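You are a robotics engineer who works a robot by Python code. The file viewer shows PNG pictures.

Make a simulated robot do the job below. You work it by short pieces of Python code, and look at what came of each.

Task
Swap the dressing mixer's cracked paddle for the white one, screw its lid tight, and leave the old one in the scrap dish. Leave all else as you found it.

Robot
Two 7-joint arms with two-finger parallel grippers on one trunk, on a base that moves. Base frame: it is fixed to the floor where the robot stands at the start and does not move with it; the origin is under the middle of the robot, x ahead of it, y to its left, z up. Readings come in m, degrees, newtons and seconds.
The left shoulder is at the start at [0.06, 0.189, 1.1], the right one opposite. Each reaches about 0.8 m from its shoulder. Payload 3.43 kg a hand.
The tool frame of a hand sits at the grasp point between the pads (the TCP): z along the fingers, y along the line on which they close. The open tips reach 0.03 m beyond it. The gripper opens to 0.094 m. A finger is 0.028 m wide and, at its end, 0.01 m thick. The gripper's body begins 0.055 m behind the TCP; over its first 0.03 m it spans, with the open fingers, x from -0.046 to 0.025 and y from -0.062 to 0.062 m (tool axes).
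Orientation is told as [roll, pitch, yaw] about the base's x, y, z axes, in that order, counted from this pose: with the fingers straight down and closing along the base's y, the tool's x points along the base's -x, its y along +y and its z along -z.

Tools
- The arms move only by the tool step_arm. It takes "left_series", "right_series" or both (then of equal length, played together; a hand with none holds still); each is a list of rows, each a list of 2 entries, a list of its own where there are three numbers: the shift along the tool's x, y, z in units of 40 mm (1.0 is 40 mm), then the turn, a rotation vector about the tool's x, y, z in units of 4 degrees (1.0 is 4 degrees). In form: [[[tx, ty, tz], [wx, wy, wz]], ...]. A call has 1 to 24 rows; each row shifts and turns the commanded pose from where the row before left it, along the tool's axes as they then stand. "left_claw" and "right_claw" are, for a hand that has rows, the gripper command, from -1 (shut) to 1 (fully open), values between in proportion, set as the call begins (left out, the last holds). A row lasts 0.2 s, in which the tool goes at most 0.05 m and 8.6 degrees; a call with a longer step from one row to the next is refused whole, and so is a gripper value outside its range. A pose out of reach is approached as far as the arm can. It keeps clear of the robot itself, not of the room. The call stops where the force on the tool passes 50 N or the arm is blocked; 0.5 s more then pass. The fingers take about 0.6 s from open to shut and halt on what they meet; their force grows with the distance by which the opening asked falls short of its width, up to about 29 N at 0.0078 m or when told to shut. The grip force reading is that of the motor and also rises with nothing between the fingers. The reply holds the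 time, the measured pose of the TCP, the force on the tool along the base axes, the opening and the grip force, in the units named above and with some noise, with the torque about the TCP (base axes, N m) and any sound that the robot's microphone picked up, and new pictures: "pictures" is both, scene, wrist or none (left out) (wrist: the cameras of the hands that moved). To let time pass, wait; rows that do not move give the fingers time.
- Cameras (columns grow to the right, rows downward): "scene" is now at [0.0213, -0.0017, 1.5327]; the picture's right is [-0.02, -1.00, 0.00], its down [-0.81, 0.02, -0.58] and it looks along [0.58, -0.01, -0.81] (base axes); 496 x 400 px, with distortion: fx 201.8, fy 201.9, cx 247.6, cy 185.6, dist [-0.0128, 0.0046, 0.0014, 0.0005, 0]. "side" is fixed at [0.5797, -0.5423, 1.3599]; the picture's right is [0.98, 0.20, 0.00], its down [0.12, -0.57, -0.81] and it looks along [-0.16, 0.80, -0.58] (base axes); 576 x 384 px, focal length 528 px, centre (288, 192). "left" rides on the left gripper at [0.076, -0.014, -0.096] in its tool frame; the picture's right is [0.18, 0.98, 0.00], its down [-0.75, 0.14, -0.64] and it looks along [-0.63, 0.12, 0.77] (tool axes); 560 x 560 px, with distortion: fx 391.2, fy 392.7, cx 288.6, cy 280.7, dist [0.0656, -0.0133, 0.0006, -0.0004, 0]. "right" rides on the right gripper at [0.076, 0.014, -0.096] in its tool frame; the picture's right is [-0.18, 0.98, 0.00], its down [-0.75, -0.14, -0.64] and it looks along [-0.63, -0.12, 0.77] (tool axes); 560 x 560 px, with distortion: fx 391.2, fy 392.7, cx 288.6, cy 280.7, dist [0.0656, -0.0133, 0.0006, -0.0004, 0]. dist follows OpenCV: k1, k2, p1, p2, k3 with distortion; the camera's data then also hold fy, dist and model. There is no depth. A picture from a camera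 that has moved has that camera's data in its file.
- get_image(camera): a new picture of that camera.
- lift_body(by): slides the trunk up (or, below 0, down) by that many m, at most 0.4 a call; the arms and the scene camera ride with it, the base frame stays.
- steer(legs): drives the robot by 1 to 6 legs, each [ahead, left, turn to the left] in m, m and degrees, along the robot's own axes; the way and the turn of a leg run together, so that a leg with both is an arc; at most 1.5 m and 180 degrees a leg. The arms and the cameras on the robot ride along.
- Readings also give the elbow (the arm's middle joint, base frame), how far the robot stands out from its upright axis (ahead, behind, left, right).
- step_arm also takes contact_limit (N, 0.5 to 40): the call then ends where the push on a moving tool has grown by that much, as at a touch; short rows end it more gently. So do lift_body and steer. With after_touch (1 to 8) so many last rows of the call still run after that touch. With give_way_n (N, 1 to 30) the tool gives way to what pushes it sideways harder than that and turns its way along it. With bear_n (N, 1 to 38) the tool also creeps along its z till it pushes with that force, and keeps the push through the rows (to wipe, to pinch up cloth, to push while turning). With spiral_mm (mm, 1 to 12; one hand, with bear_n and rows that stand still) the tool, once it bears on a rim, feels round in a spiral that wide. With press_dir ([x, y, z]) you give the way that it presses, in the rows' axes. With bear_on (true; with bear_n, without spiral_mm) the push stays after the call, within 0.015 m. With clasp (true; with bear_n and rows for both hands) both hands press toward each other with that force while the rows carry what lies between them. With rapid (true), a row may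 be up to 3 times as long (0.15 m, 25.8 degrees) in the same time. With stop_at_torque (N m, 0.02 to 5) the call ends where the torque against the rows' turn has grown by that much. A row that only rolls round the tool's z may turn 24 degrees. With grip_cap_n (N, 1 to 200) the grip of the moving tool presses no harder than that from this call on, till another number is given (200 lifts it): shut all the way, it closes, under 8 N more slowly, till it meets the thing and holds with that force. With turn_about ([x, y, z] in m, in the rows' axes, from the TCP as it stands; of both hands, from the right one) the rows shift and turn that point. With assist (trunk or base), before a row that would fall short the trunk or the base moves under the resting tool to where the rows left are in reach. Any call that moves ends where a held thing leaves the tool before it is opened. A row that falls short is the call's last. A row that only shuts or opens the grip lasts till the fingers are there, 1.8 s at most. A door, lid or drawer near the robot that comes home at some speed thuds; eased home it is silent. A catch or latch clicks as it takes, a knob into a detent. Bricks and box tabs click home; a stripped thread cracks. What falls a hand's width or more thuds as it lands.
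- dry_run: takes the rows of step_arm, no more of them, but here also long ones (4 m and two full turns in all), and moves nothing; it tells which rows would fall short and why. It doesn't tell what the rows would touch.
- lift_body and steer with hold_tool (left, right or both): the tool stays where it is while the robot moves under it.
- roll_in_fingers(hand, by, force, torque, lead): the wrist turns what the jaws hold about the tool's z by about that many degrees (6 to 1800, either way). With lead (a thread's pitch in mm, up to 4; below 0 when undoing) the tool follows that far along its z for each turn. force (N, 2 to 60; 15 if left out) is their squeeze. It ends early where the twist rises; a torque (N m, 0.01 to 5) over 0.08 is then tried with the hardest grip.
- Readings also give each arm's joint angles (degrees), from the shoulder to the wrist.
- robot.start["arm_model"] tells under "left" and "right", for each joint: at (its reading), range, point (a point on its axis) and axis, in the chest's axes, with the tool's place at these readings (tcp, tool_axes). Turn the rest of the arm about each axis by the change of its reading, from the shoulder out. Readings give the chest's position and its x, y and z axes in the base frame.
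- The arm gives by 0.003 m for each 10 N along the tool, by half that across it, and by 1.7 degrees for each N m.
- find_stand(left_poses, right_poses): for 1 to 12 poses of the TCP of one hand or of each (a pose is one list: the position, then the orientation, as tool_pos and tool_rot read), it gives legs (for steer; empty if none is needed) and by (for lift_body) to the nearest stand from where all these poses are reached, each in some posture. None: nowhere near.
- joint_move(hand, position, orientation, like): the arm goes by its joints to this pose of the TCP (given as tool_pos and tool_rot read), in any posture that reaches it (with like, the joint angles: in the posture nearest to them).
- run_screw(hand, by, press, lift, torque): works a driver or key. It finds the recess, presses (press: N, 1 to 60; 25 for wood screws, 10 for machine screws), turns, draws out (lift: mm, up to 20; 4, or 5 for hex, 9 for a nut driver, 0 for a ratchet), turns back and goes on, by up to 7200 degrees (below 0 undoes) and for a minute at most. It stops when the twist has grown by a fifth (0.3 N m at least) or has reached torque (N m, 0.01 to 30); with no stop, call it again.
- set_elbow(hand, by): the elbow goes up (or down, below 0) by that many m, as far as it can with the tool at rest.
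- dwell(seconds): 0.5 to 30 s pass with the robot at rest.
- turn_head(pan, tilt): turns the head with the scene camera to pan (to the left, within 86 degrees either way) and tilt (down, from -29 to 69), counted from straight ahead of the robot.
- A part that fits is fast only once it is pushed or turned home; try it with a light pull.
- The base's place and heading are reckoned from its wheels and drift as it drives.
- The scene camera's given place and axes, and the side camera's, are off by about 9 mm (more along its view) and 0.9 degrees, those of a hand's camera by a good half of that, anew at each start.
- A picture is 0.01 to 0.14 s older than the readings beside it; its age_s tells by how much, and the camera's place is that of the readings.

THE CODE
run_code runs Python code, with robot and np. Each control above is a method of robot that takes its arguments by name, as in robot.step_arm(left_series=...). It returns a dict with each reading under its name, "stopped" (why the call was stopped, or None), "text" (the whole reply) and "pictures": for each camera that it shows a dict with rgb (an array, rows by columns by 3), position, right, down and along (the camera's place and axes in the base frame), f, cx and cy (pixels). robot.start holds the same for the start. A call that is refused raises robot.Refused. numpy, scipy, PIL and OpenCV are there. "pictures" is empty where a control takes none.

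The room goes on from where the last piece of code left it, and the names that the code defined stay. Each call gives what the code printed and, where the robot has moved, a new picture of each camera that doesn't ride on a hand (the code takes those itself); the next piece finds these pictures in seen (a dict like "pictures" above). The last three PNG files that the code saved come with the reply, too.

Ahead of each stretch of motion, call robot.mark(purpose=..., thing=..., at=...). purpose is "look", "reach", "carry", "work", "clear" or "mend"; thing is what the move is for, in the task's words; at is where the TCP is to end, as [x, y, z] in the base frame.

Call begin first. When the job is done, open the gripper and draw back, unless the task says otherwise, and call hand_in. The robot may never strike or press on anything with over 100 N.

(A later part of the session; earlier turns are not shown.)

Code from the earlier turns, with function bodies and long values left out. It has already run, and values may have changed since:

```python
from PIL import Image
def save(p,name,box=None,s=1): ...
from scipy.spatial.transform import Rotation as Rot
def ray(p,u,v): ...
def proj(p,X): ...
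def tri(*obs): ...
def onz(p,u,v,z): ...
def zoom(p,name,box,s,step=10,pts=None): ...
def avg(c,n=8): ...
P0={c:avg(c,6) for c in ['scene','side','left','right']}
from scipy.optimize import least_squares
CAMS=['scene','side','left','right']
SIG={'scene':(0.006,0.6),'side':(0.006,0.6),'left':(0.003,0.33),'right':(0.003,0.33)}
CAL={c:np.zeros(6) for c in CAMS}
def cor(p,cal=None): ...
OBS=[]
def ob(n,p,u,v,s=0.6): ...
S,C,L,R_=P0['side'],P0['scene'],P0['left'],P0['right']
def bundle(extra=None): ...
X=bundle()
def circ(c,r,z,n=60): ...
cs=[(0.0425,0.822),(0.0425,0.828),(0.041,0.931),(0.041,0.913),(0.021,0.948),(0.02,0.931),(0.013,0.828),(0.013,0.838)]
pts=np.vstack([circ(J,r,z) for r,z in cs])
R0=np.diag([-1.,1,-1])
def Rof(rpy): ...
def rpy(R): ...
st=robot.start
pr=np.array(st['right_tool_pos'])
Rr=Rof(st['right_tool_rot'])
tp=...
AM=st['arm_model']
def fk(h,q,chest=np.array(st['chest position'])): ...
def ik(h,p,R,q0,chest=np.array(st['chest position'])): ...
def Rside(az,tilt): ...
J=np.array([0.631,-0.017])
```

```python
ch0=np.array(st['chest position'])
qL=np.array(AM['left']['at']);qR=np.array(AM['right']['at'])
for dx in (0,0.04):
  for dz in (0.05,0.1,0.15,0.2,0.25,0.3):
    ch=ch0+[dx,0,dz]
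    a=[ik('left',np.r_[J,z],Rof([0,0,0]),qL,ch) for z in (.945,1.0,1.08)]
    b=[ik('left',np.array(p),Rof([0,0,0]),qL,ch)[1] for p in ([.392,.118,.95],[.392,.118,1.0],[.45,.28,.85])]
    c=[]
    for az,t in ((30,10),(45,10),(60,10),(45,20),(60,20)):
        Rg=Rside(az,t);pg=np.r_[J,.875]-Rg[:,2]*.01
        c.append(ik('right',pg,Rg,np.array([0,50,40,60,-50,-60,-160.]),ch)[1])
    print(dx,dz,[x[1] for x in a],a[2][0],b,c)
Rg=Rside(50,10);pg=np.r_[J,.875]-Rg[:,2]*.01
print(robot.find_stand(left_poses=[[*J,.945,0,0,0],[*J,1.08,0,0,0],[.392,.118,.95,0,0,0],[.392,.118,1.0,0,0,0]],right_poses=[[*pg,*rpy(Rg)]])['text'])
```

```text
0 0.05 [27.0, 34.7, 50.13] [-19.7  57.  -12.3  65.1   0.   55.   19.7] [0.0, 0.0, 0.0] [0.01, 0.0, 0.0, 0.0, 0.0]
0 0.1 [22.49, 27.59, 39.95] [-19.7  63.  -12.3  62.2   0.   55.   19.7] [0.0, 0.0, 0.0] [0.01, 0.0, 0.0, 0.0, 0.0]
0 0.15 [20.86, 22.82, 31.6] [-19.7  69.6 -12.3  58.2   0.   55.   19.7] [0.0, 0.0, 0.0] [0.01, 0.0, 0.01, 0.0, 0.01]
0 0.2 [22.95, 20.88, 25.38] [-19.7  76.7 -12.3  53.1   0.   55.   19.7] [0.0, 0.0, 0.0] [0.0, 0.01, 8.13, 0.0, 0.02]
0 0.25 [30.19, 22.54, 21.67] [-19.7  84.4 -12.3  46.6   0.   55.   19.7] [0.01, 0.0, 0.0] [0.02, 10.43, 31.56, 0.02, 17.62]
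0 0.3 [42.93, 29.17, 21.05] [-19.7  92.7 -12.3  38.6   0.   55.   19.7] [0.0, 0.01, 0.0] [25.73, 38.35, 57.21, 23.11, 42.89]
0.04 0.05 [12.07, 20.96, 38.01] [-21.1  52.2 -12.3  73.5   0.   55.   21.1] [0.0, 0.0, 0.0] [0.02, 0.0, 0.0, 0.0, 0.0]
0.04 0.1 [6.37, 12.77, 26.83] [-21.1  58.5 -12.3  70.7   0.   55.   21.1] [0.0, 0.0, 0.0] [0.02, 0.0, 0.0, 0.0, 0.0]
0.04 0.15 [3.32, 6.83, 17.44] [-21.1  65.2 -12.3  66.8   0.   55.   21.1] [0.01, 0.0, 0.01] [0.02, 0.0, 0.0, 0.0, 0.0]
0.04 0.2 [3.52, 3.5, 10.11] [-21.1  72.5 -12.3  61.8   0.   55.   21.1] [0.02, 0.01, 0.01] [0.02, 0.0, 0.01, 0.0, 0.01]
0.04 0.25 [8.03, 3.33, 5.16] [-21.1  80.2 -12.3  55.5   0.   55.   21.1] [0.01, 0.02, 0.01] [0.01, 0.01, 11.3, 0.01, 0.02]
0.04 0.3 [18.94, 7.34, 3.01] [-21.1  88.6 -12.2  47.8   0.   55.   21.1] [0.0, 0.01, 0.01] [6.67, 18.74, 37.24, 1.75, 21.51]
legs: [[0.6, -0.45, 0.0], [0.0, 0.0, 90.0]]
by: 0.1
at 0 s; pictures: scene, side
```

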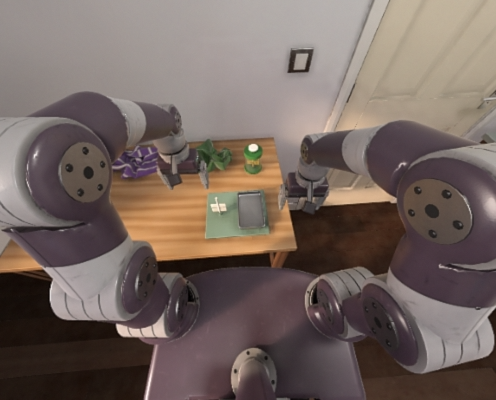

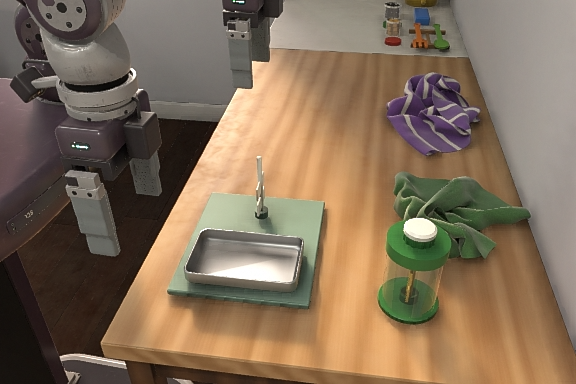

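```python
g=lambda a:(255*(a/255.)**0.5).astype(np.uint8)
zoom(g(S['rgb']),'a.png',(0,200,260,384),4,20)
zoom(g(C['rgb']),'b.png',(0,220,496,400),3,20)
for z in (0.1,0.2,0.3): print(z,[onz(cor(S),u,v,z) for u,v in [(62,357),(90,355),(122,360),(128,380)]])
print('leg',[onz(cor(C),u,v,.75) for u,v in [(277,253),(288,252)]],[onz(cor(S),u,v,.78) for u,v in [(123,360),(150,364)]])
def toRob(p,R,x,y,h):
    Z=Rot.from_euler('z',-h,degrees=True).as_matrix();return Z@(np.array(p)-[x,y,0]),Z@R
for h in (-20,-25,-30):
  for dz in (0.05,0.1,0.15,0.2):
    ch=ch0+[0,0,dz]
    a=[ik('left',*toRob(np.r_[J,z],Rof([0,0,0]),0,0,h),qL,ch) for z in (.945,1.0,1.08)]
    b=[ik('left',*toRob(np.array(p),Rof([0,0,0]),0,0,h),qL,ch)[1] for p in ([.392,.118,.945],[.392,.118,1.0],[.45,.28,.85])]
    c=[]
    for az,t in ((20,10),(30,10),(45,10),(60,10)):
        Rg=Rside(az,t);pg=np.r_[J,.875]-Rg[:,2]*.01
        c.append(ik('right',*toRob(pg,Rg,0,0,h),np.array([0,50,40,60,-50,-60,-160.]),ch)[1])
    print(h,dz,[x[1] for x in a],a[2][0],b,c)
```

```text
0.1 [array([-0.2636,  0.2688,  0.1   ]), array([-0.1879,  0.2912,  0.1   ]), array([-0.0893,  0.2937,  0.1   ]), array([-0.0432,  0.2359,  0.1   ])]
0.2 [array([-0.1971,  0.2047,  0.2   ]), array([-0.1274,  0.2253,  0.2   ]), array([-0.0366,  0.2275,  0.2   ]), array([0.006 , 0.1744, 0.2   ])]
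0.3 [array([-0.1305,  0.1405,  0.3   ]), array([-0.0668,  0.1594,  0.3   ]), array([0.0162, 0.1614, 0.3   ]), array([0.0551, 0.1128, 0.3   ])]
leg [array([ 0.2562, -0.1024,  0.75  ]), array([ 0.2593, -0.1453,  0.75  ])] [array([ 0.2707, -0.1557,  0.78  ]), array([ 0.3083, -0.1544,  0.78  ])]
-20 0.05 [0.82, 10.61, 28.98] [  1.3  48.5 -12.3  79.9   0.   55.   18.7] [0.0, 0.0, 0.01] [0.85, 0.0, 0.0, 0.02]
-20 0.1 [0.01, 1.61, 16.97] [  1.3  55.  -12.3  77.2   0.   55.   18.7] [0.0, 0.0, 0.01] [1.76, 0.0, 0.01, 8.79]
-20 0.15 [0.01, 0.01, 6.76] [  1.3  61.9 -12.3  73.4   0.   55.   18.7] [0.01, 0.0, 0.01] [1.72, 0.01, 1.55, 26.87]
-20 0.2 [0.01, 0.01, 0.01] [ 1.3 64.1 -2.5 64.1  0.  54.3 18.7] [0.0, 0.0, 0.02] [3.23, 8.04, 24.55, 47.48]
-25 0.05 [0.0, 5.35, 24.43] [  7.   46.6 -12.3  83.2  -0.   55.   18. ] [0.0, 0.0, 0.01] [0.04, 0.0, 0.0, 4.42]
-25 0.1 [0.0, 0.0, 11.97] [  7.   53.2 -12.3  80.5  -0.   55.   18. ] [0.0, 0.0, 0.01] [0.04, 0.0, 0.01, 19.72]
-25 0.15 [0.0, 0.0, 1.32] [  7.   60.1 -12.1  76.6  -0.   55.   18. ] [0.0, 0.0, 0.02] [0.04, 0.01, 12.61, 37.66]
-25 0.2 [0.01, 0.0, 0.0] [ 7.  60.2 -0.6 69.9 -0.  50.6 18. ] [0.0, 0.01, 0.01] [13.76, 19.13, 35.46, 58.15]
-30 0.05 [0.0, 0.44, 20.22] [ 12.9  44.8 -12.3  86.3  -0.   55.   17.1] [0.0, 0.0, 0.01] [0.03, 0.0, 0.01, 15.62]
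-30 0.1 [0.0, 0.0, 7.32] [ 12.9  51.5 -12.3  83.6  -0.   55.   17.1] [0.0, 0.0, 0.01] [0.02, 0.01, 3.78, 30.78]
-30 0.15 [0.0, 0.0, 0.0] [12.9 52.  -0.6 75.5 -0.  53.1 17.1] [0.0, 0.0, 0.02] [0.03, 5.2, 23.83, 48.58]
-30 0.2 [0.0, 0.0, 0.0] [12.9 56.7  1.1 74.9 -0.  47.3 17.1] [0.0, 0.0, 0.0] [24.9, 30.37, 46.52, 68.95]
at 0 s; pictures: a.png, b.png
```

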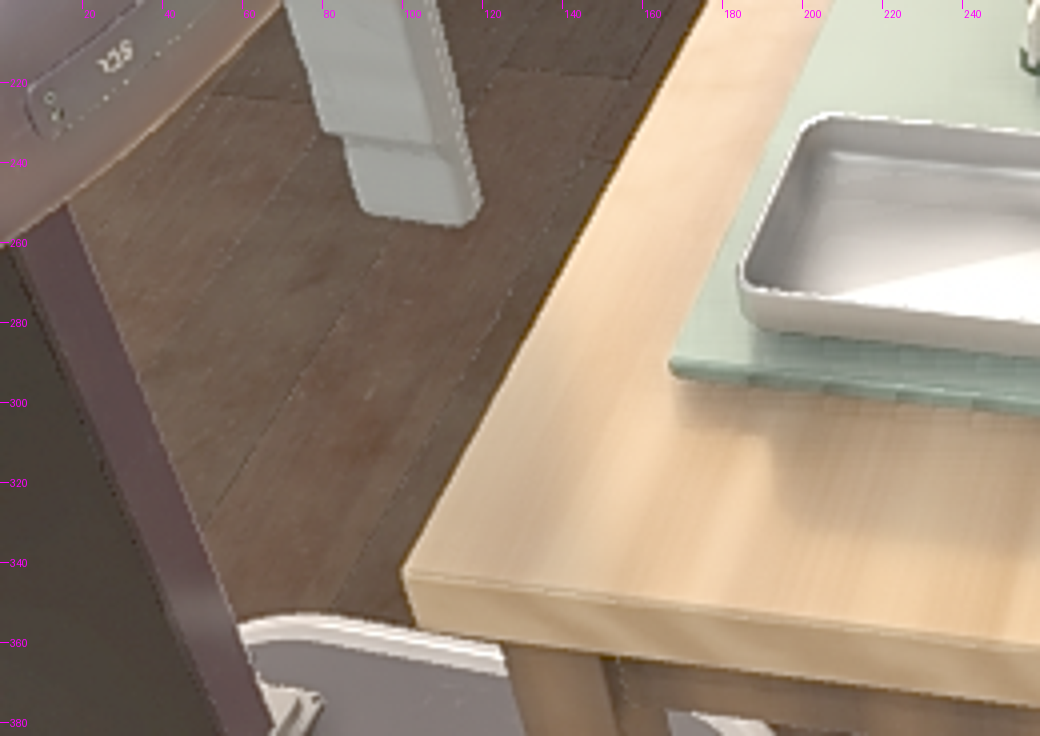

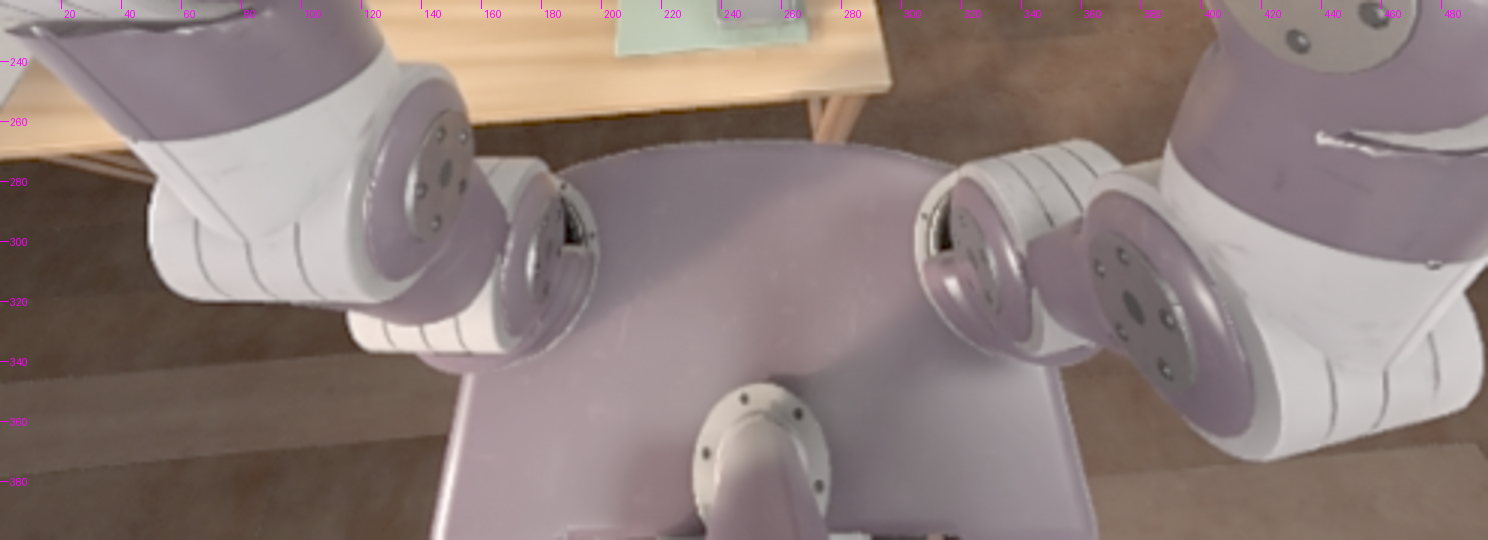

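```python
def Rpitch(az,fwd):  # fingers lean forward (toward az) by fwd degrees
    return Rot.from_euler('z',az,degrees=True).as_matrix()@Rot.from_euler('y',-fwd,degrees=True).as_matrix()@R0
for stand in [(0.04,0.04,-22),(0.05,0.06,-22),(0.055,0.07,-25)]:
  for dz in (0.12,0.15,0.18):
    ch=ch0+[0,0,dz]
    a=[ik('left',*toRob(np.r_[J,z],Rof([0,0,0]),*stand),qL,ch) for z in (.945,1.0,1.075)]
    b=[ik('left',*toRob(np.array(p),R,*stand),qL,ch) for p,R in (([.392,.118,.945],R0),([.392,.118,1.0],R0),([.53,.24,.85],R0),([.62,-.01,.945],Rpitch(-20,40)),([.62,-.01,1.07],Rpitch(-20,40)),([.455,0,.88],Rpitch(-20,-35)))]
    c=[]
    for az,t in ((45,12),(55,12),(65,12)):
        Rg=Rside(az,t);pg=np.r_[J,.875]-Rg[:,2]*.01
        c.append(ik('right',*toRob(pg,Rg,*stand),np.array([0,50,40,60,-50,-60,-160.]),ch))
    print(stand,dz,[x[1] for x in a],a[2][0],[x[1] for x in b],[x[1] for x in c])
    if dz==.15: print('    ',b[0][0],b[-1][0],c[0][0],c[1][0])
```

```text
(0.04, 0.04, -22) 0.12 [0.0, 0.0, 2.15] [ -2.1  55.2 -12.2  81.4   0.   55.   24.1] [0.01, 0.01, 0.0, 0.01, 0.01, 8.5] [0.0, 0.01, 4.47]
(0.04, 0.04, -22) 0.15 [0.0, 0.0, 0.0] [-2.1 52.9 -0.6 74.9  0.  52.8 24.1] [0.01, 0.01, 0.0, 0.01, 0.01, 6.57] [0.01, 0.02, 15.06]
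     [  4.   28.2  37.9 120.5  -0.   -6.5  18. ] [ -8.1  83.1 -12.3  87.    7.   55.    4.5] [ -21.1   96.9   18.6   32.7  -56.2  -57.6 -153.4] [ -18.4  111.7    1.5   24.7  -74.   -60.3 -138.8]
(0.04, 0.04, -22) 0.18 [0.0, 0.0, 0.0] [-2.1 55.6  0.4 74.7  0.  49.3 24.1] [0.01, 0.01, 0.0, 0.01, 0.0, 5.71] [0.01, 8.4, 26.51]
(0.05, 0.06, -22) 0.12 [0.0, 0.0, 2.0] [ -4.6  55.1 -12.2  81.5   0.   55.   26.6] [0.02, 0.01, 0.0, 0.01, 0.01, 8.96] [0.0, 0.01, 0.14]
(0.05, 0.06, -22) 0.15 [0.0, 0.0, 0.0] [-4.6 52.8 -0.5 75.1  0.  52.7 26.6] [0.01, 0.01, 0.0, 0.01, 0.01, 7.06] [0.01, 0.01, 10.56]
     [ -1.4  27.9  38.3 120.7  -0.   -6.9  23.4] [-10.9  83.2 -12.3  86.6   8.9  55.    5.7] [ -18.6   94.    21.9   34.8  -57.6  -60.1 -155. ] [ -15.9  106.     7.9   27.8  -74.2  -62.8 -142.4]
(0.05, 0.06, -22) 0.18 [0.0, 0.0, 0.0] [-4.6 55.5  0.5 74.8  0.  49.2 26.6] [0.01, 0.01, 0.0, 0.01, 0.01, 6.21] [0.01, 3.64, 21.97]
(0.055, 0.07, -25) 0.12 [0.0, 0.0, 0.0] [-2.6 48.2 -0.8 77.9  0.  54.7 27.6] [0.01, 0.01, 0.0, 0.01, 0.01, 5.47] [0.0, 0.01, 3.99]
(0.055, 0.07, -25) 0.15 [0.0, 0.0, 0.0] [-2.6 50.6  0.4 78.2  0.  50.8 27.6] [0.01, 0.0, 0.01, 0.01, 0.01, 3.54] [0.01, 0.02, 14.46]
     [ -0.4  26.7  40.2 121.7  -0.   -8.5  25.4] [ -9.1  83.1 -12.2  87.7   9.8  55.    6.1] [ -20.2   96.    19.6   33.6  -59.8  -59.8 -153. ] [ -17.7  110.3    3.    25.5  -76.7  -62.9 -139. ]
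(0.055, 0.07, -25) 0.18 [0.0, 0.0, 0.0] [-2.6 53.4  1.5 77.9  0.  47.3 27.6] [0.01, 0.01, 0.01, 0.01, 0.01, 2.69] [0.01, 7.34, 25.76]
at 0 s; pictures: none, as the robot has not moved
```

```python
def show(r,hs=('left','right')):
    global ST
    ST=r
    print('t',r['t'],'stopped:',r['stopped'])
    for h in hs: print(' ',h,r[h+'_tool_pos'],r[h+'_tool_rot'],'F',r[h+'_ft_force'],'M',r[h+'_moment'],'open',r[h+'_opening'],'g',r[h+'_grasp_force'],'q',r[h+'_joint angles'])
    base=set(robot.start.keys())
    for k in r:
        if k not in base: print('  *',k,r[k])
robot.mark(purpose='reach',thing='dressing mixer',at=[0.46,0.08,1.23])
r=robot.lift_body(by=0.15);show(r)
r=robot.steer(legs=[[0.037,0.068,-23]]);print(r['text']);ST=r
```

```text
t 2.3 stopped: None
  left [0.3715, 0.1834, 1.2289] [0.0, 0.2, 0.0] F [-0.1, -1.1, 0.0] M [0.04, -0.03, 0.03] open 0.0941 g 0.0 q [-1.2, 6.0, 0.3, 118.5, 0.0, 55.2, 1.2]
  right [0.3189, -0.1433, 1.1909] [0.1, 0.1, -0.1] F [0.3, -0.3, -0.3] M [-0.04, 0.05, 0.03] open 0.0941 g 0.0 q [-9.8, -10.2, 22.5, 120.2, 0.0, 47.6, 9.8]
t: 4.4
left_tool_pos: [0.4634, 0.0844, 1.228]
left_tool_rot: [0.0, 0.2, -22.6]
left_ft_force: [-0.1, -0.8, 0.4]
left_moment: [0.0, -0.01, 0.01]
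left_opening: 0.0941
left_grasp_force: 0.1
left_joint angles: [-1.3, 6.1, 0.3, 118.5, 0.0, 55.1, 1.3]
left_elbow: [0.2401, 0.1812, 1.561]
right_tool_pos: [0.2905, -0.1959, 1.1917]
right_tool_rot: [0.1, 0.1, -22.4]
right_ft_force: [-0.2, -0.1, 0.9]
right_moment: [-0.03, 0.01, -0.01]
right_opening: 0.0941
right_grasp_force: 0.1
right_joint angles: [-9.9, -10.3, 22.5, 120.2, 0.0, 47.7, 9.9]
right_elbow: [0.0686, -0.1491, 1.5519]
trunk travel left (down, up): [-0.821, 0.169]
robot x, y, heading: [0.0499, 0.058, -22.4]
stands out: [0.418, 0.25, 0.256, 0.265]
chest position: [0.0507, 0.0588, 1.2478]
chest axes: [[0.9242, -0.3819, -0.0011], [0.3819, 0.9242, -0.0003], [0.0011, -0.0001, 1.0]]
head pan, tilt: [-1.3, 54.4]
at 4 s; pictures: scene, side
```

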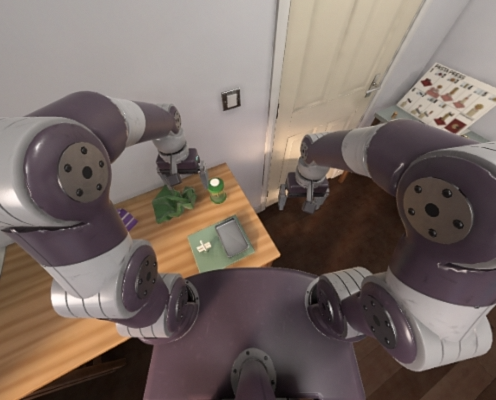

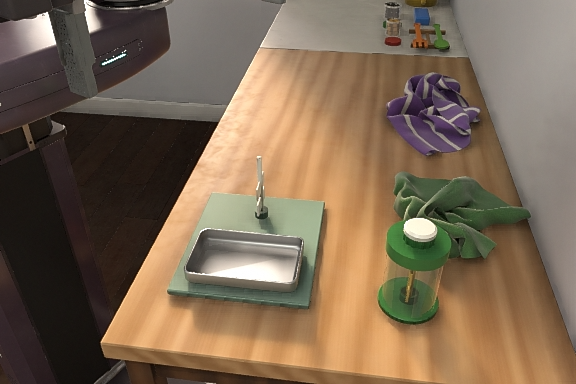

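```python
def pic(c,n=4):
    p=avg(c,n);p['cam']=c;return p
P1={c:pic(c) for c in ('scene','left','right')}
pts=np.array(list(X.values()))
def pair(a,b,name):
    im=Image.new('RGB',(a.width+b.width,max(a.height,b.height)));im.paste(a,(0,0));im.paste(b,(a.width,0));im.save(name)
pair(*[zoom(P1[c],None,(0,0,560,420),1.6,40,pts=proj(cor(P1[c]),pts)) for c in('left','right')],'a.png')
zoom(P1['scene'],'b.png',(170,160,290,280),8,10,pts=proj(cor(P1['scene']),pts))
def pose(h,r=None):
    r=r or ST;return np.array(r[h+'_tool_pos']),Rof(r[h+'_tool_rot'])
def ikw(h,p,R,q0=None):
    A=np.array(ST['chest axes']);c=np.array(ST['chest position'])
    return ik(h,A@(np.array(p)-c),A@R,np.array(ST[h+'_joint angles'] if q0 is None else q0,float),np.zeros(3))
def fkw(h,q):
    A=np.array(ST['chest axes']);c=np.array(ST['chest position'])
    p,R,pts=fk(h,q,np.zeros(3));return A.T@p+c,A.T@R,pts@A+c
def rows_from(poses):
    out=[]
    for (p0,Ra),(p1,Rb) in zip(poses[:-1],poses[1:]):
        out.append([(Ra.T@(p1-p0)/0.04).tolist(),(np.degrees(Rot.from_matrix(Ra.T@Rb).as_rotvec())/4).tolist()])
    return out
def line(a,b,n=None,step=0.035,ang=7.5):
    (p0,Ra),(p1,Rb)=a,b;p0=np.array(p0,float);p1=np.array(p1,float)
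    w=Rot.from_matrix(Ra.T@Rb).as_rotvec()
    n=n or max(1,int(np.ceil(max(np.linalg.norm(p1-p0)/step,np.degrees(np.linalg.norm(w))/ang))))
    return [(p0+(p1-p0)*t,Ra@Rot.from_rotvec(w*t).as_matrix()) for t in np.linspace(0,1,n+1)]
Rg=Rside(55,12);pg=np.r_[J,.875]-Rg[:,2]*.01
hd=np.array([np.cos(np.radians(55)),np.sin(np.radians(55)),0])
ppre=pg-hd*0.09+[0,0,0.015]
print(ppre,rpy(Rg))
for p in (pg,ppre):
    for q0 in ([0,50,40,60,-50,-60,-160.],[0,50,40,60,110,50,30.]):
        print(ikw('right',p,Rg,q0))
print(np.degrees(Rot.from_matrix(pose('right')[1].T@Rg).as_rotvec()))
```

```text
[ 0.5737677  -0.0987362   0.89207912] [ 2.54444375e-14  7.80000000e+01 -1.25000000e+02]
(array([ -16.4,  105.7,    7.9,   27.9,  -74.3,  -62.8, -142.2]), 0.01)
(array([-17.9,  99. ,  32.5,   2. , 102.5,  55. ,  46.5]), 15.11)
(array([  -6.1,   87.4,   26. ,   39.8,  -78.7,  -70.9, -153.1]), 0.0)
(array([-9.7, 71.5, 67.6,  2. , 99.6, 55. , 39.3]), 36.22)
[-68.46715632  54.7080021   84.51990388]
at 4 s; pictures: a.png, b.png
```

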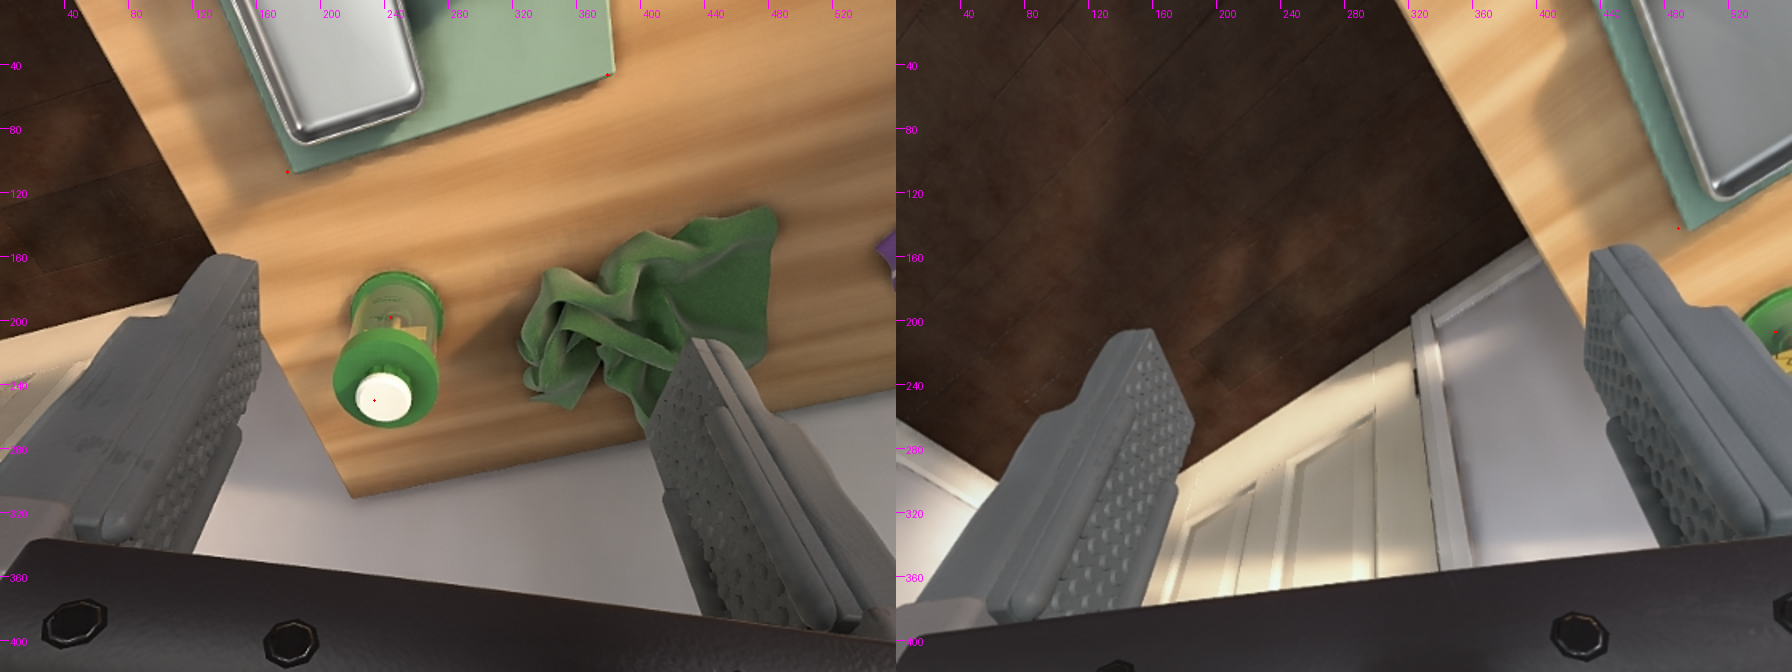

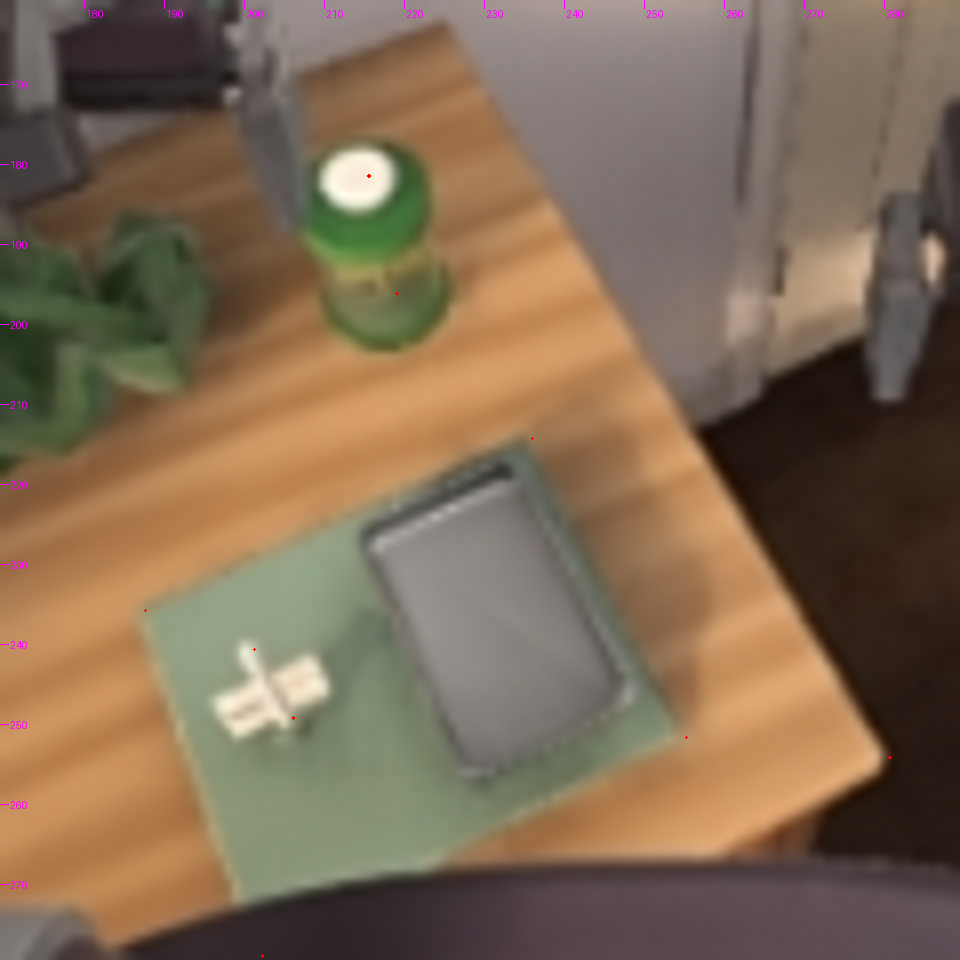

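```python
pair(zoom(P1['left'],None,(195,155,295,280),6,10),zoom(P1['left'],None,(170,30,400,120),4,20),'a.png')
for i in range(3):
    r=robot.get_image(camera='left');print(r.keys() if i==0 else '',r['pictures']['left']['position'],r['pictures']['left']['along'],r.get('left_tool_pos'))
ppre=pg-hd*0.11+[0,0.005,0.06]
qpre,e=ikw('right',ppre,Rg,[0,50,40,60,-50,-60,-160.]);print(ppre,qpre,e)
qa=np.array(ST['right_joint angles'])
for t in np.linspace(0,1,9):
    p,R,pp=fkw('right',qa+(qpre-qa)*t);print(p.round(3),R[:,2].round(2),pp[5].round(3))
```

```text
dict_keys(['stopped', 'text', 'taken', 'pictures']) [0.3866 0.1005 1.3249] [ 0.627  -0.1313 -0.7678] None
 [0.3866 0.1005 1.3249] [ 0.627  -0.1313 -0.7678] None
 [0.3866 0.1005 1.3249] [ 0.627  -0.1313 -0.7678] None
[ 0.56229617 -0.11011924  0.93707912] [  -4.3   73.7   33.7   48.5  -79.5  -72.2 -155.7] 0.0
[ 0.289 -0.195  1.19 ] [-0.  0. -1.] [ 0.289 -0.195  1.395]
[ 0.375 -0.238  1.17 ] [ 0.19 -0.14 -0.97] [ 0.337 -0.21   1.37 ]
[ 0.458 -0.266  1.149] [ 0.38 -0.2  -0.9 ] [ 0.38  -0.224  1.333]
[ 0.532 -0.274  1.123] [ 0.57 -0.17 -0.8 ] [ 0.415 -0.238  1.288]
[ 0.589 -0.262  1.091] [ 0.72 -0.06 -0.7 ] [ 0.443 -0.251  1.234]
[ 0.624 -0.234  1.054] [ 0.8   0.13 -0.59] [ 0.46  -0.261  1.174]
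[ 0.632 -0.194  1.014] [ 0.8   0.36 -0.47] [ 0.467 -0.269  1.11 ]
[ 0.61  -0.151  0.973] [ 0.72  0.6  -0.35] [ 0.463 -0.273  1.045]
[ 0.562 -0.11   0.937] [ 0.56  0.8  -0.21] [ 0.447 -0.274  0.979]
at 4 s; pictures: a.png
```

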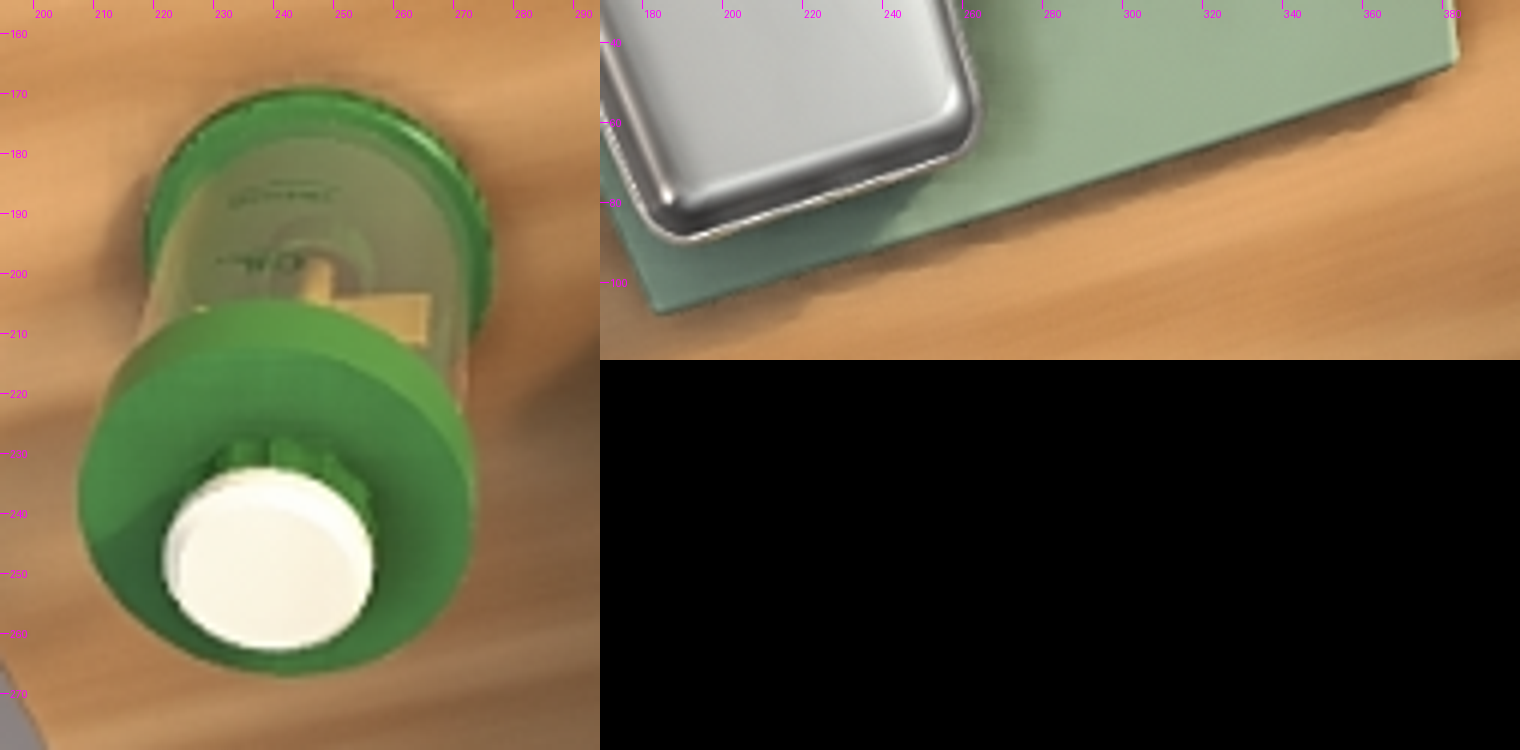

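```python
for c in P0: P0[c]['old']=True
CAL['drift']=np.zeros(3)
def cor(p,cal=None):
    cal=cal or CAL;e=cal[p['cam']]
    M=np.stack([p['right'],p['down'],p['along']],1)
    U,_,Vt=np.linalg.svd(M);M=U@Vt
    q=dict(p);pos=np.array(p['position'])+M@e[:3]
    M2=M@Rot.from_rotvec(np.radians(e[3:])).as_matrix()
    if p.get('old'):
        d=cal['drift'];Z=Rot.from_euler('z',d[2],degrees=True).as_matrix();pos=Z@pos+[d[0],d[1],0];M2=Z@M2
    q['position']=pos;q['right'],q['down'],q['along']=M2.T
    return q
def bundle(extra=None):
    names=sorted(set(o[0] for o in OBS))
    X0=[tri(*[(cor(p),u,v) for n,p,u,v,s in OBS if n==m])[0] for m in names]
    x0=np.concatenate([np.concatenate([CAL[c] for c in CAMS]),CAL['drift'],np.ravel(X0)])
    def un(x):
        cal={c:x[6*i:6*i+6] for i,c in enumerate(CAMS)};cal['drift']=x[24:27]
        return cal,dict(zip(names,x[27:].reshape(-1,3)))
    def f(x):
        cal,X=un(x);r=[]
        for n,p,u,v,s in OBS: r+=list((proj(cor(p,cal),X[n])[0]-[u,v])/s)
        for c in CAMS: r+=list(cal[c][:3]/SIG[c][0])+list(cal[c][3:]/SIG[c][1])
        r+=list(cal['drift']/[.004,.004,.7])
        r+=[(X[a][2]-X['A'][2])/0.0005 for a in 'BCD']
        r+=list((X['knob']-X['base'])[:2]/0.001)
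        if extra: r+=list(extra(cal,X))
        return np.array(r)
    s=least_squares(f,x0,x_scale='jac')
    cal,X=un(s.x);CAL.update(cal)
    print('cost',s.cost)
    for c in cal: print(c,cal[c].round(4))
    for n in names: print(n,X[n].round(4))
    return X
np.set_printoptions(suppress=True,precision=4,linewidth=150)
L1,R1,C1=P1['left'],P1['right'],P1['scene']
ob('knob',L1,239.3,250.3,1);ob('base',L1,247.6,197.5,1.5);ob('B',L1,383,45.2,.8);ob('C',L1,184,107.7,.8);ob('C',R1,495.5,143.5,1.2)
ob('knob',C1,214.1,181.4,.4);ob('B',C1,186.3,235.8,.5);ob('C',C1,235,213.6,.5);ob('D',C1,254.3,251.5,.5);ob('T',C1,280,254,.5);ob('ptop',C1,200.3,240.7,.4)
X=bundle()
J=X['knob'][:2].copy()
```

```text
cost 8.723535883682562
scene [-0.0053 -0.0004 -0.006  -0.2623 -0.9474 -0.0788]
side [-0.0027 -0.0024 -0.0015  0.0414 -0.3551  0.1539]
left [-0.001  -0.0019  0.0001 -0.1564 -0.0201 -0.0065]
right [ 0.0002  0.0018  0.0024  0.0041 -0.3436 -0.0377]
drift [0.0018 0.0006 0.5004]
A [0.2898 0.1697 0.8284]
B [0.4882 0.1828 0.8285]
C [ 0.5036 -0.0534  0.8283]
D [ 0.3065 -0.0664  0.8284]
T [ 0.2573 -0.1629  0.819 ]
base [ 0.6336 -0.0111  0.826 ]
knob [ 0.6333 -0.0109  0.9517]
ptop [0.3932 0.1223 0.9425]
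sock [0.393  0.1222 0.8411]
at 4 s; pictures: none, as the robot has not moved
```

```python
pg=np.r_[J,.875]-Rg[:,2]*.01
ppre=pg-hd*0.10+[0,0,0.04]
qpre,e=ikw('right',ppre,Rg,[0,50,40,60,-50,-60,-160.]);print(ppre,qpre,e)
N=23
pr0,Rr0=pose('right');pl0,Rl0=pose('left')
ts=np.linspace(0,1,N+1)
pathR=[]
for t in ts:
    p,R,pp=fkw('right',qa+(qpre-qa)*t);pathR.append((p,R))
pathR[0]=(pr0,Rr0);pathR[-1]=(ppre,Rg)
yaw0=-188
plpre=np.r_[J,1.02]
pathL=[(pl0+(plpre-pl0)*np.array([1-(1-t)**1.3]*2+[1-(1-t)**1.3]),Rof([0,0,-22.6+(yaw0+22.6)*t])) for t in ts];pathL[0]=(pl0,Rl0)
rr=rows_from(pathR);rl=rows_from(pathL)
print(max(np.linalg.norm(x[1]) for x in rr)*4,max(np.linalg.norm(x[0]) for x in rr)*.04)
print(robot.dry_run(left_series=rl,right_series=rr)['text'])
rr2=rows_from(line((pr0,Rr0),(ppre,Rg),N))
print(robot.dry_run(left_series=rl,right_series=rr2)['text'])
```

```text
[ 0.5703 -0.1009  0.9171] [  -5.7   79.8   30.4   44.4  -78.5  -71.4 -154.5] 0.0
11.279112376175698 0.035362125683589166
every row is in reach
right hand would fall short: row 13, 14, 15, 16, 17, 18, 19, 20, 21, 22, 23 (row 13: joint 6 at its end (1 is at the shoulder); short by 0.014 m and 4.0 degrees; another posture of the arm reaches the last pose; with assist the robot looks for a place from which the rows are in reach)
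at 4 s; pictures: scene, side
```

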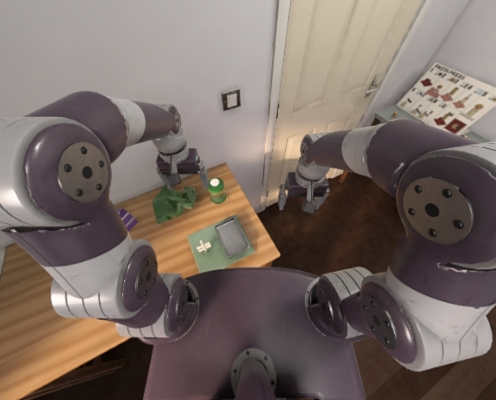

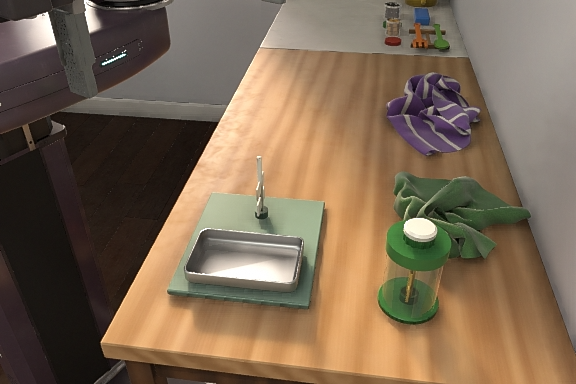

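```python
def resample(path,n=None,step=0.04,ang=8.0):
    d=[0]
    for (p0,Ra),(p1,Rb) in zip(path[:-1],path[1:]):
        d.append(d[-1]+max(np.linalg.norm(p1-p0)/step,np.degrees(Rot.from_matrix(Ra.T@Rb).magnitude())/ang,1e-9))
    d=np.array(d);n=n or int(np.ceil(d[-1]));out=[]
    for s in np.linspace(0,d[-1],n+1):
        i=min(np.searchsorted(d,s,side='right')-1,len(path)-2);t=(s-d[i])/(d[i+1]-d[i])
        (p0,Ra),(p1,Rb)=path[i],path[i+1]
        out.append((p0+(p1-p0)*t,Ra@Rot.from_rotvec(Rot.from_matrix(Ra.T@Rb).as_rotvec()*t).as_matrix()))
    return out
def mx(rows): return round(max(np.linalg.norm(x[0]) for x in rows)*.04,4),round(max(np.linalg.norm(x[1]) for x in rows)*4,2),len(rows)
fine=[fkw('right',qa+(qpre-qa)*t)[:2] for t in np.linspace(0,1,60)]
fine=[(p,Rot.from_matrix(R).as_matrix()) for p,R in fine];fine[0]=(pr0,Rr0);fine[-1]=(ppre,Rg)
rr=rows_from(resample(fine,24));rl=rows_from(resample(pathL,24))
print(mx(rr),mx(rl))
d=robot.dry_run(left_series=rl,right_series=rr)['text'];print(d)
if mx(rr)[1]<8.55 and d.startswith('every'):
    robot.mark(purpose='reach',thing='dressing mixer jar and lid',at=ppre.tolist())
    r=robot.step_arm(left_series=rl,right_series=rr,left_claw=1,right_claw=1);show(r)
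    CMD={'left':pathL[-1],'right':(ppre,Rg)}
    L2,R2=pic('left'),pic('right')
    pair(zoom(L2,None,(0,0,560,420),1.6,40),zoom(R2,None,(0,0,560,420),1.6,40),'a.png')
```

```text
(np.float64(0.0341), np.float64(10.32), 24) (np.float64(0.0153), np.float64(6.89), 24)
every row is in reach
at 4 s; pictures: scene, side
```

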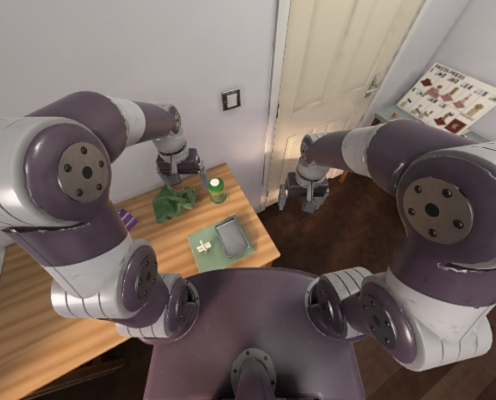

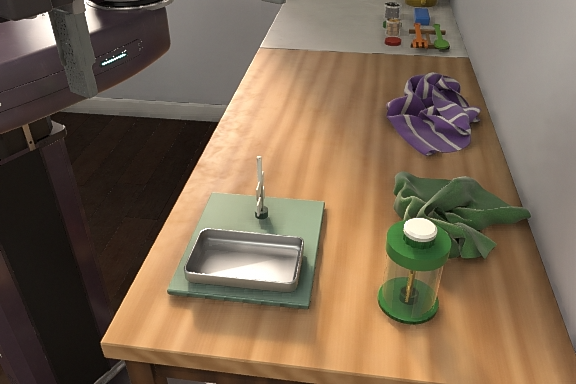

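```python
robot.mark(purpose='reach',thing='dressing mixer jar and lid',at=ppre.tolist())
r=robot.step_arm(left_series=rl,right_series=rr,left_claw=1,right_claw=1,rapid=True);show(r)
CMD={'left':pathL[-1],'right':(ppre,Rg)}
print(r['chest position'])
L2,R2=pic('left'),pic('right')
pair(zoom(L2,None,(0,0,560,420),1.6,40),zoom(R2,None,(0,0,560,420),1.6,40),'a.png')
```

```text
t 10.3 stopped: None
  left [0.6321, -0.0108, 1.0218] [0.1, -0.1, 172.2] F [-1.0, -0.5, 0.1] M [0.02, -0.05, -0.01] open 0.0941 g 0.0 q [-3.4, 55.0, 4.2, 74.9, 0.2, 45.8, -162.1]
  right [0.5698, -0.1009, 0.9165] [-0.4, 77.9, -125.3] F [0.3, 0.6, -0.6] M [0.0, -0.01, 0.01] open 0.0941 g 0.0 q [-5.6, 75.5, 49.9, 21.9, -81.2, -70.1, -147.0]
  * left joints allow a turn about the tool's z of [10.0, -330.0]
  * right joints allow a turn about the tool's z of [330.0, -30.0]
[0.0532, 0.0576, 1.249]
at 10 s; pictures: scene, side, a.png
```

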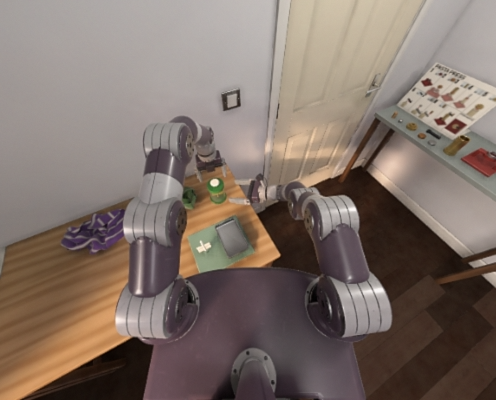

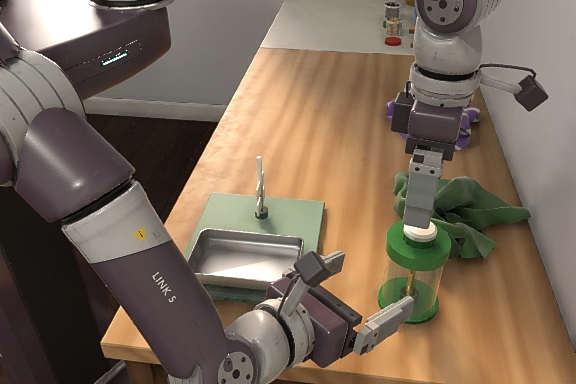

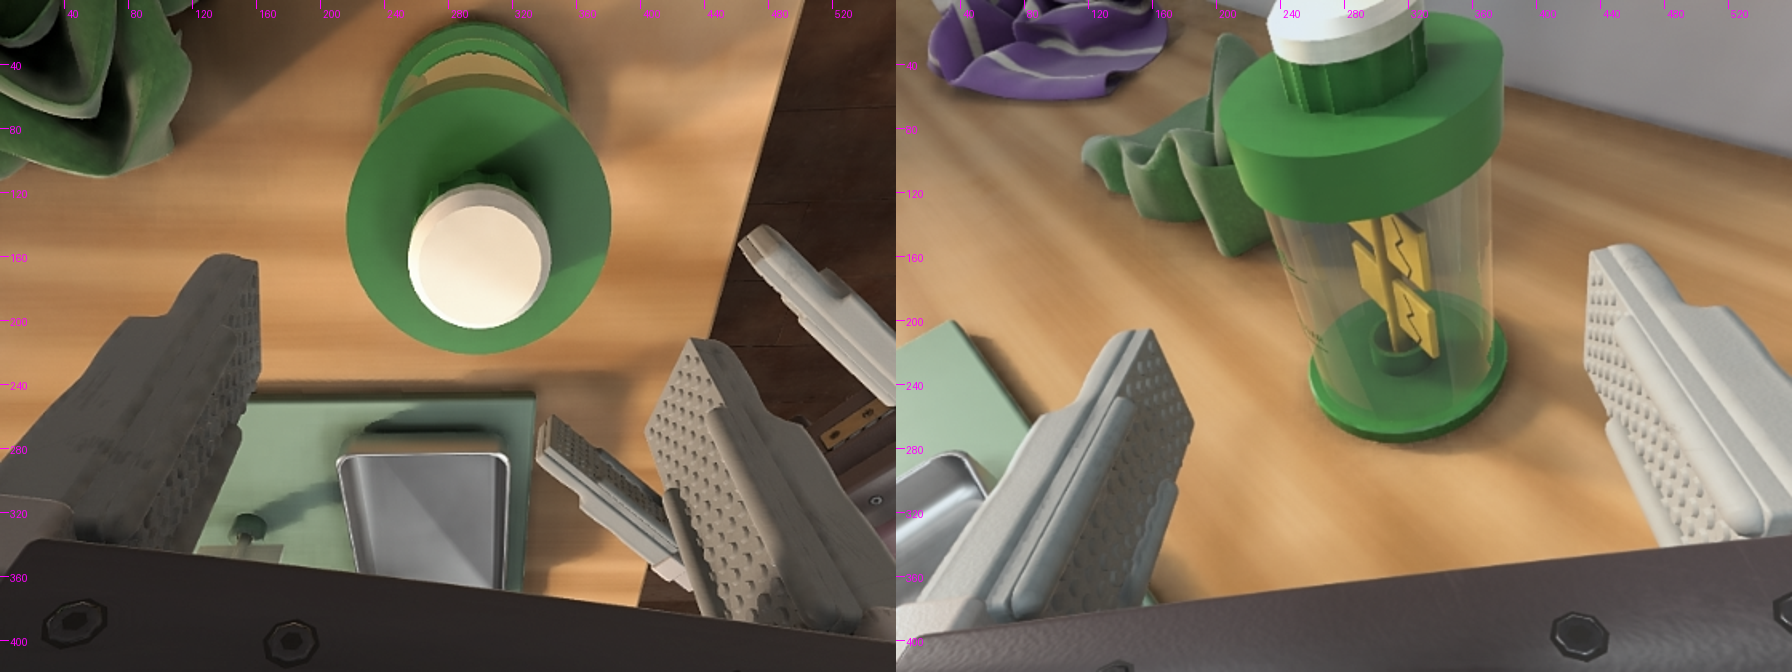

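```python
cs=[(0.040,0.820),(0.040,0.826),(0.039,0.934),(0.039,0.916),(0.02,0.948)]
pts=np.vstack([circ(J,r,z) for r,z in cs]+[np.array(list(X.values()))])
def tips(h,op=0.0941,r=None):
    p,R=pose(h,r);return p+np.array([[x,y,.03] for x in(-.014,.014) for y in(-op/2,op/2)])@R.T
pts=np.vstack([pts,tips('left'),tips('right')])
zoom(L2,'a.png',(130,0,500,340),3.4,20,pts=proj(cor(L2),pts))
zoom(R2,'b.png',(130,0,470,300),3.6,20,pts=proj(cor(R2),pts))
for h,p in (('left',L2),('right',R2)):
    a,R=pose(h);print(R.T@(p['position']-a),R.T@p['right'],R.T@p['down'],R.T@p['along'])
for h in ('left','right'):
    p=P0[h];a,R=pose(h,robot.start);print(R.T@(p['position']-a),R.T@p['right'],R.T@p['down'],R.T@p['along'])
```

```text
[ 0.0755 -0.0137 -0.0975] [0.1836 0.983  0.0002] [-0.7536  0.1408 -0.642 ] [-0.6312  0.1178  0.7666]
[ 0.0772  0.0151 -0.0972] [-0.1843  0.9828  0.0008] [-0.754  -0.1409 -0.6415] [-0.6305 -0.1189  0.7671]
[ 0.0751 -0.0154 -0.0981] [ 0.1831  0.9831 -0.0009] [-0.7538  0.1398 -0.642 ] [-0.6311  0.1183  0.7667]
[ 0.0778  0.0141 -0.0979] [-0.1823  0.9832  0.0031] [-0.754  -0.1378 -0.6421] [-0.631  -0.1195  0.7666]
at 10 s; pictures: a.png, b.png
```

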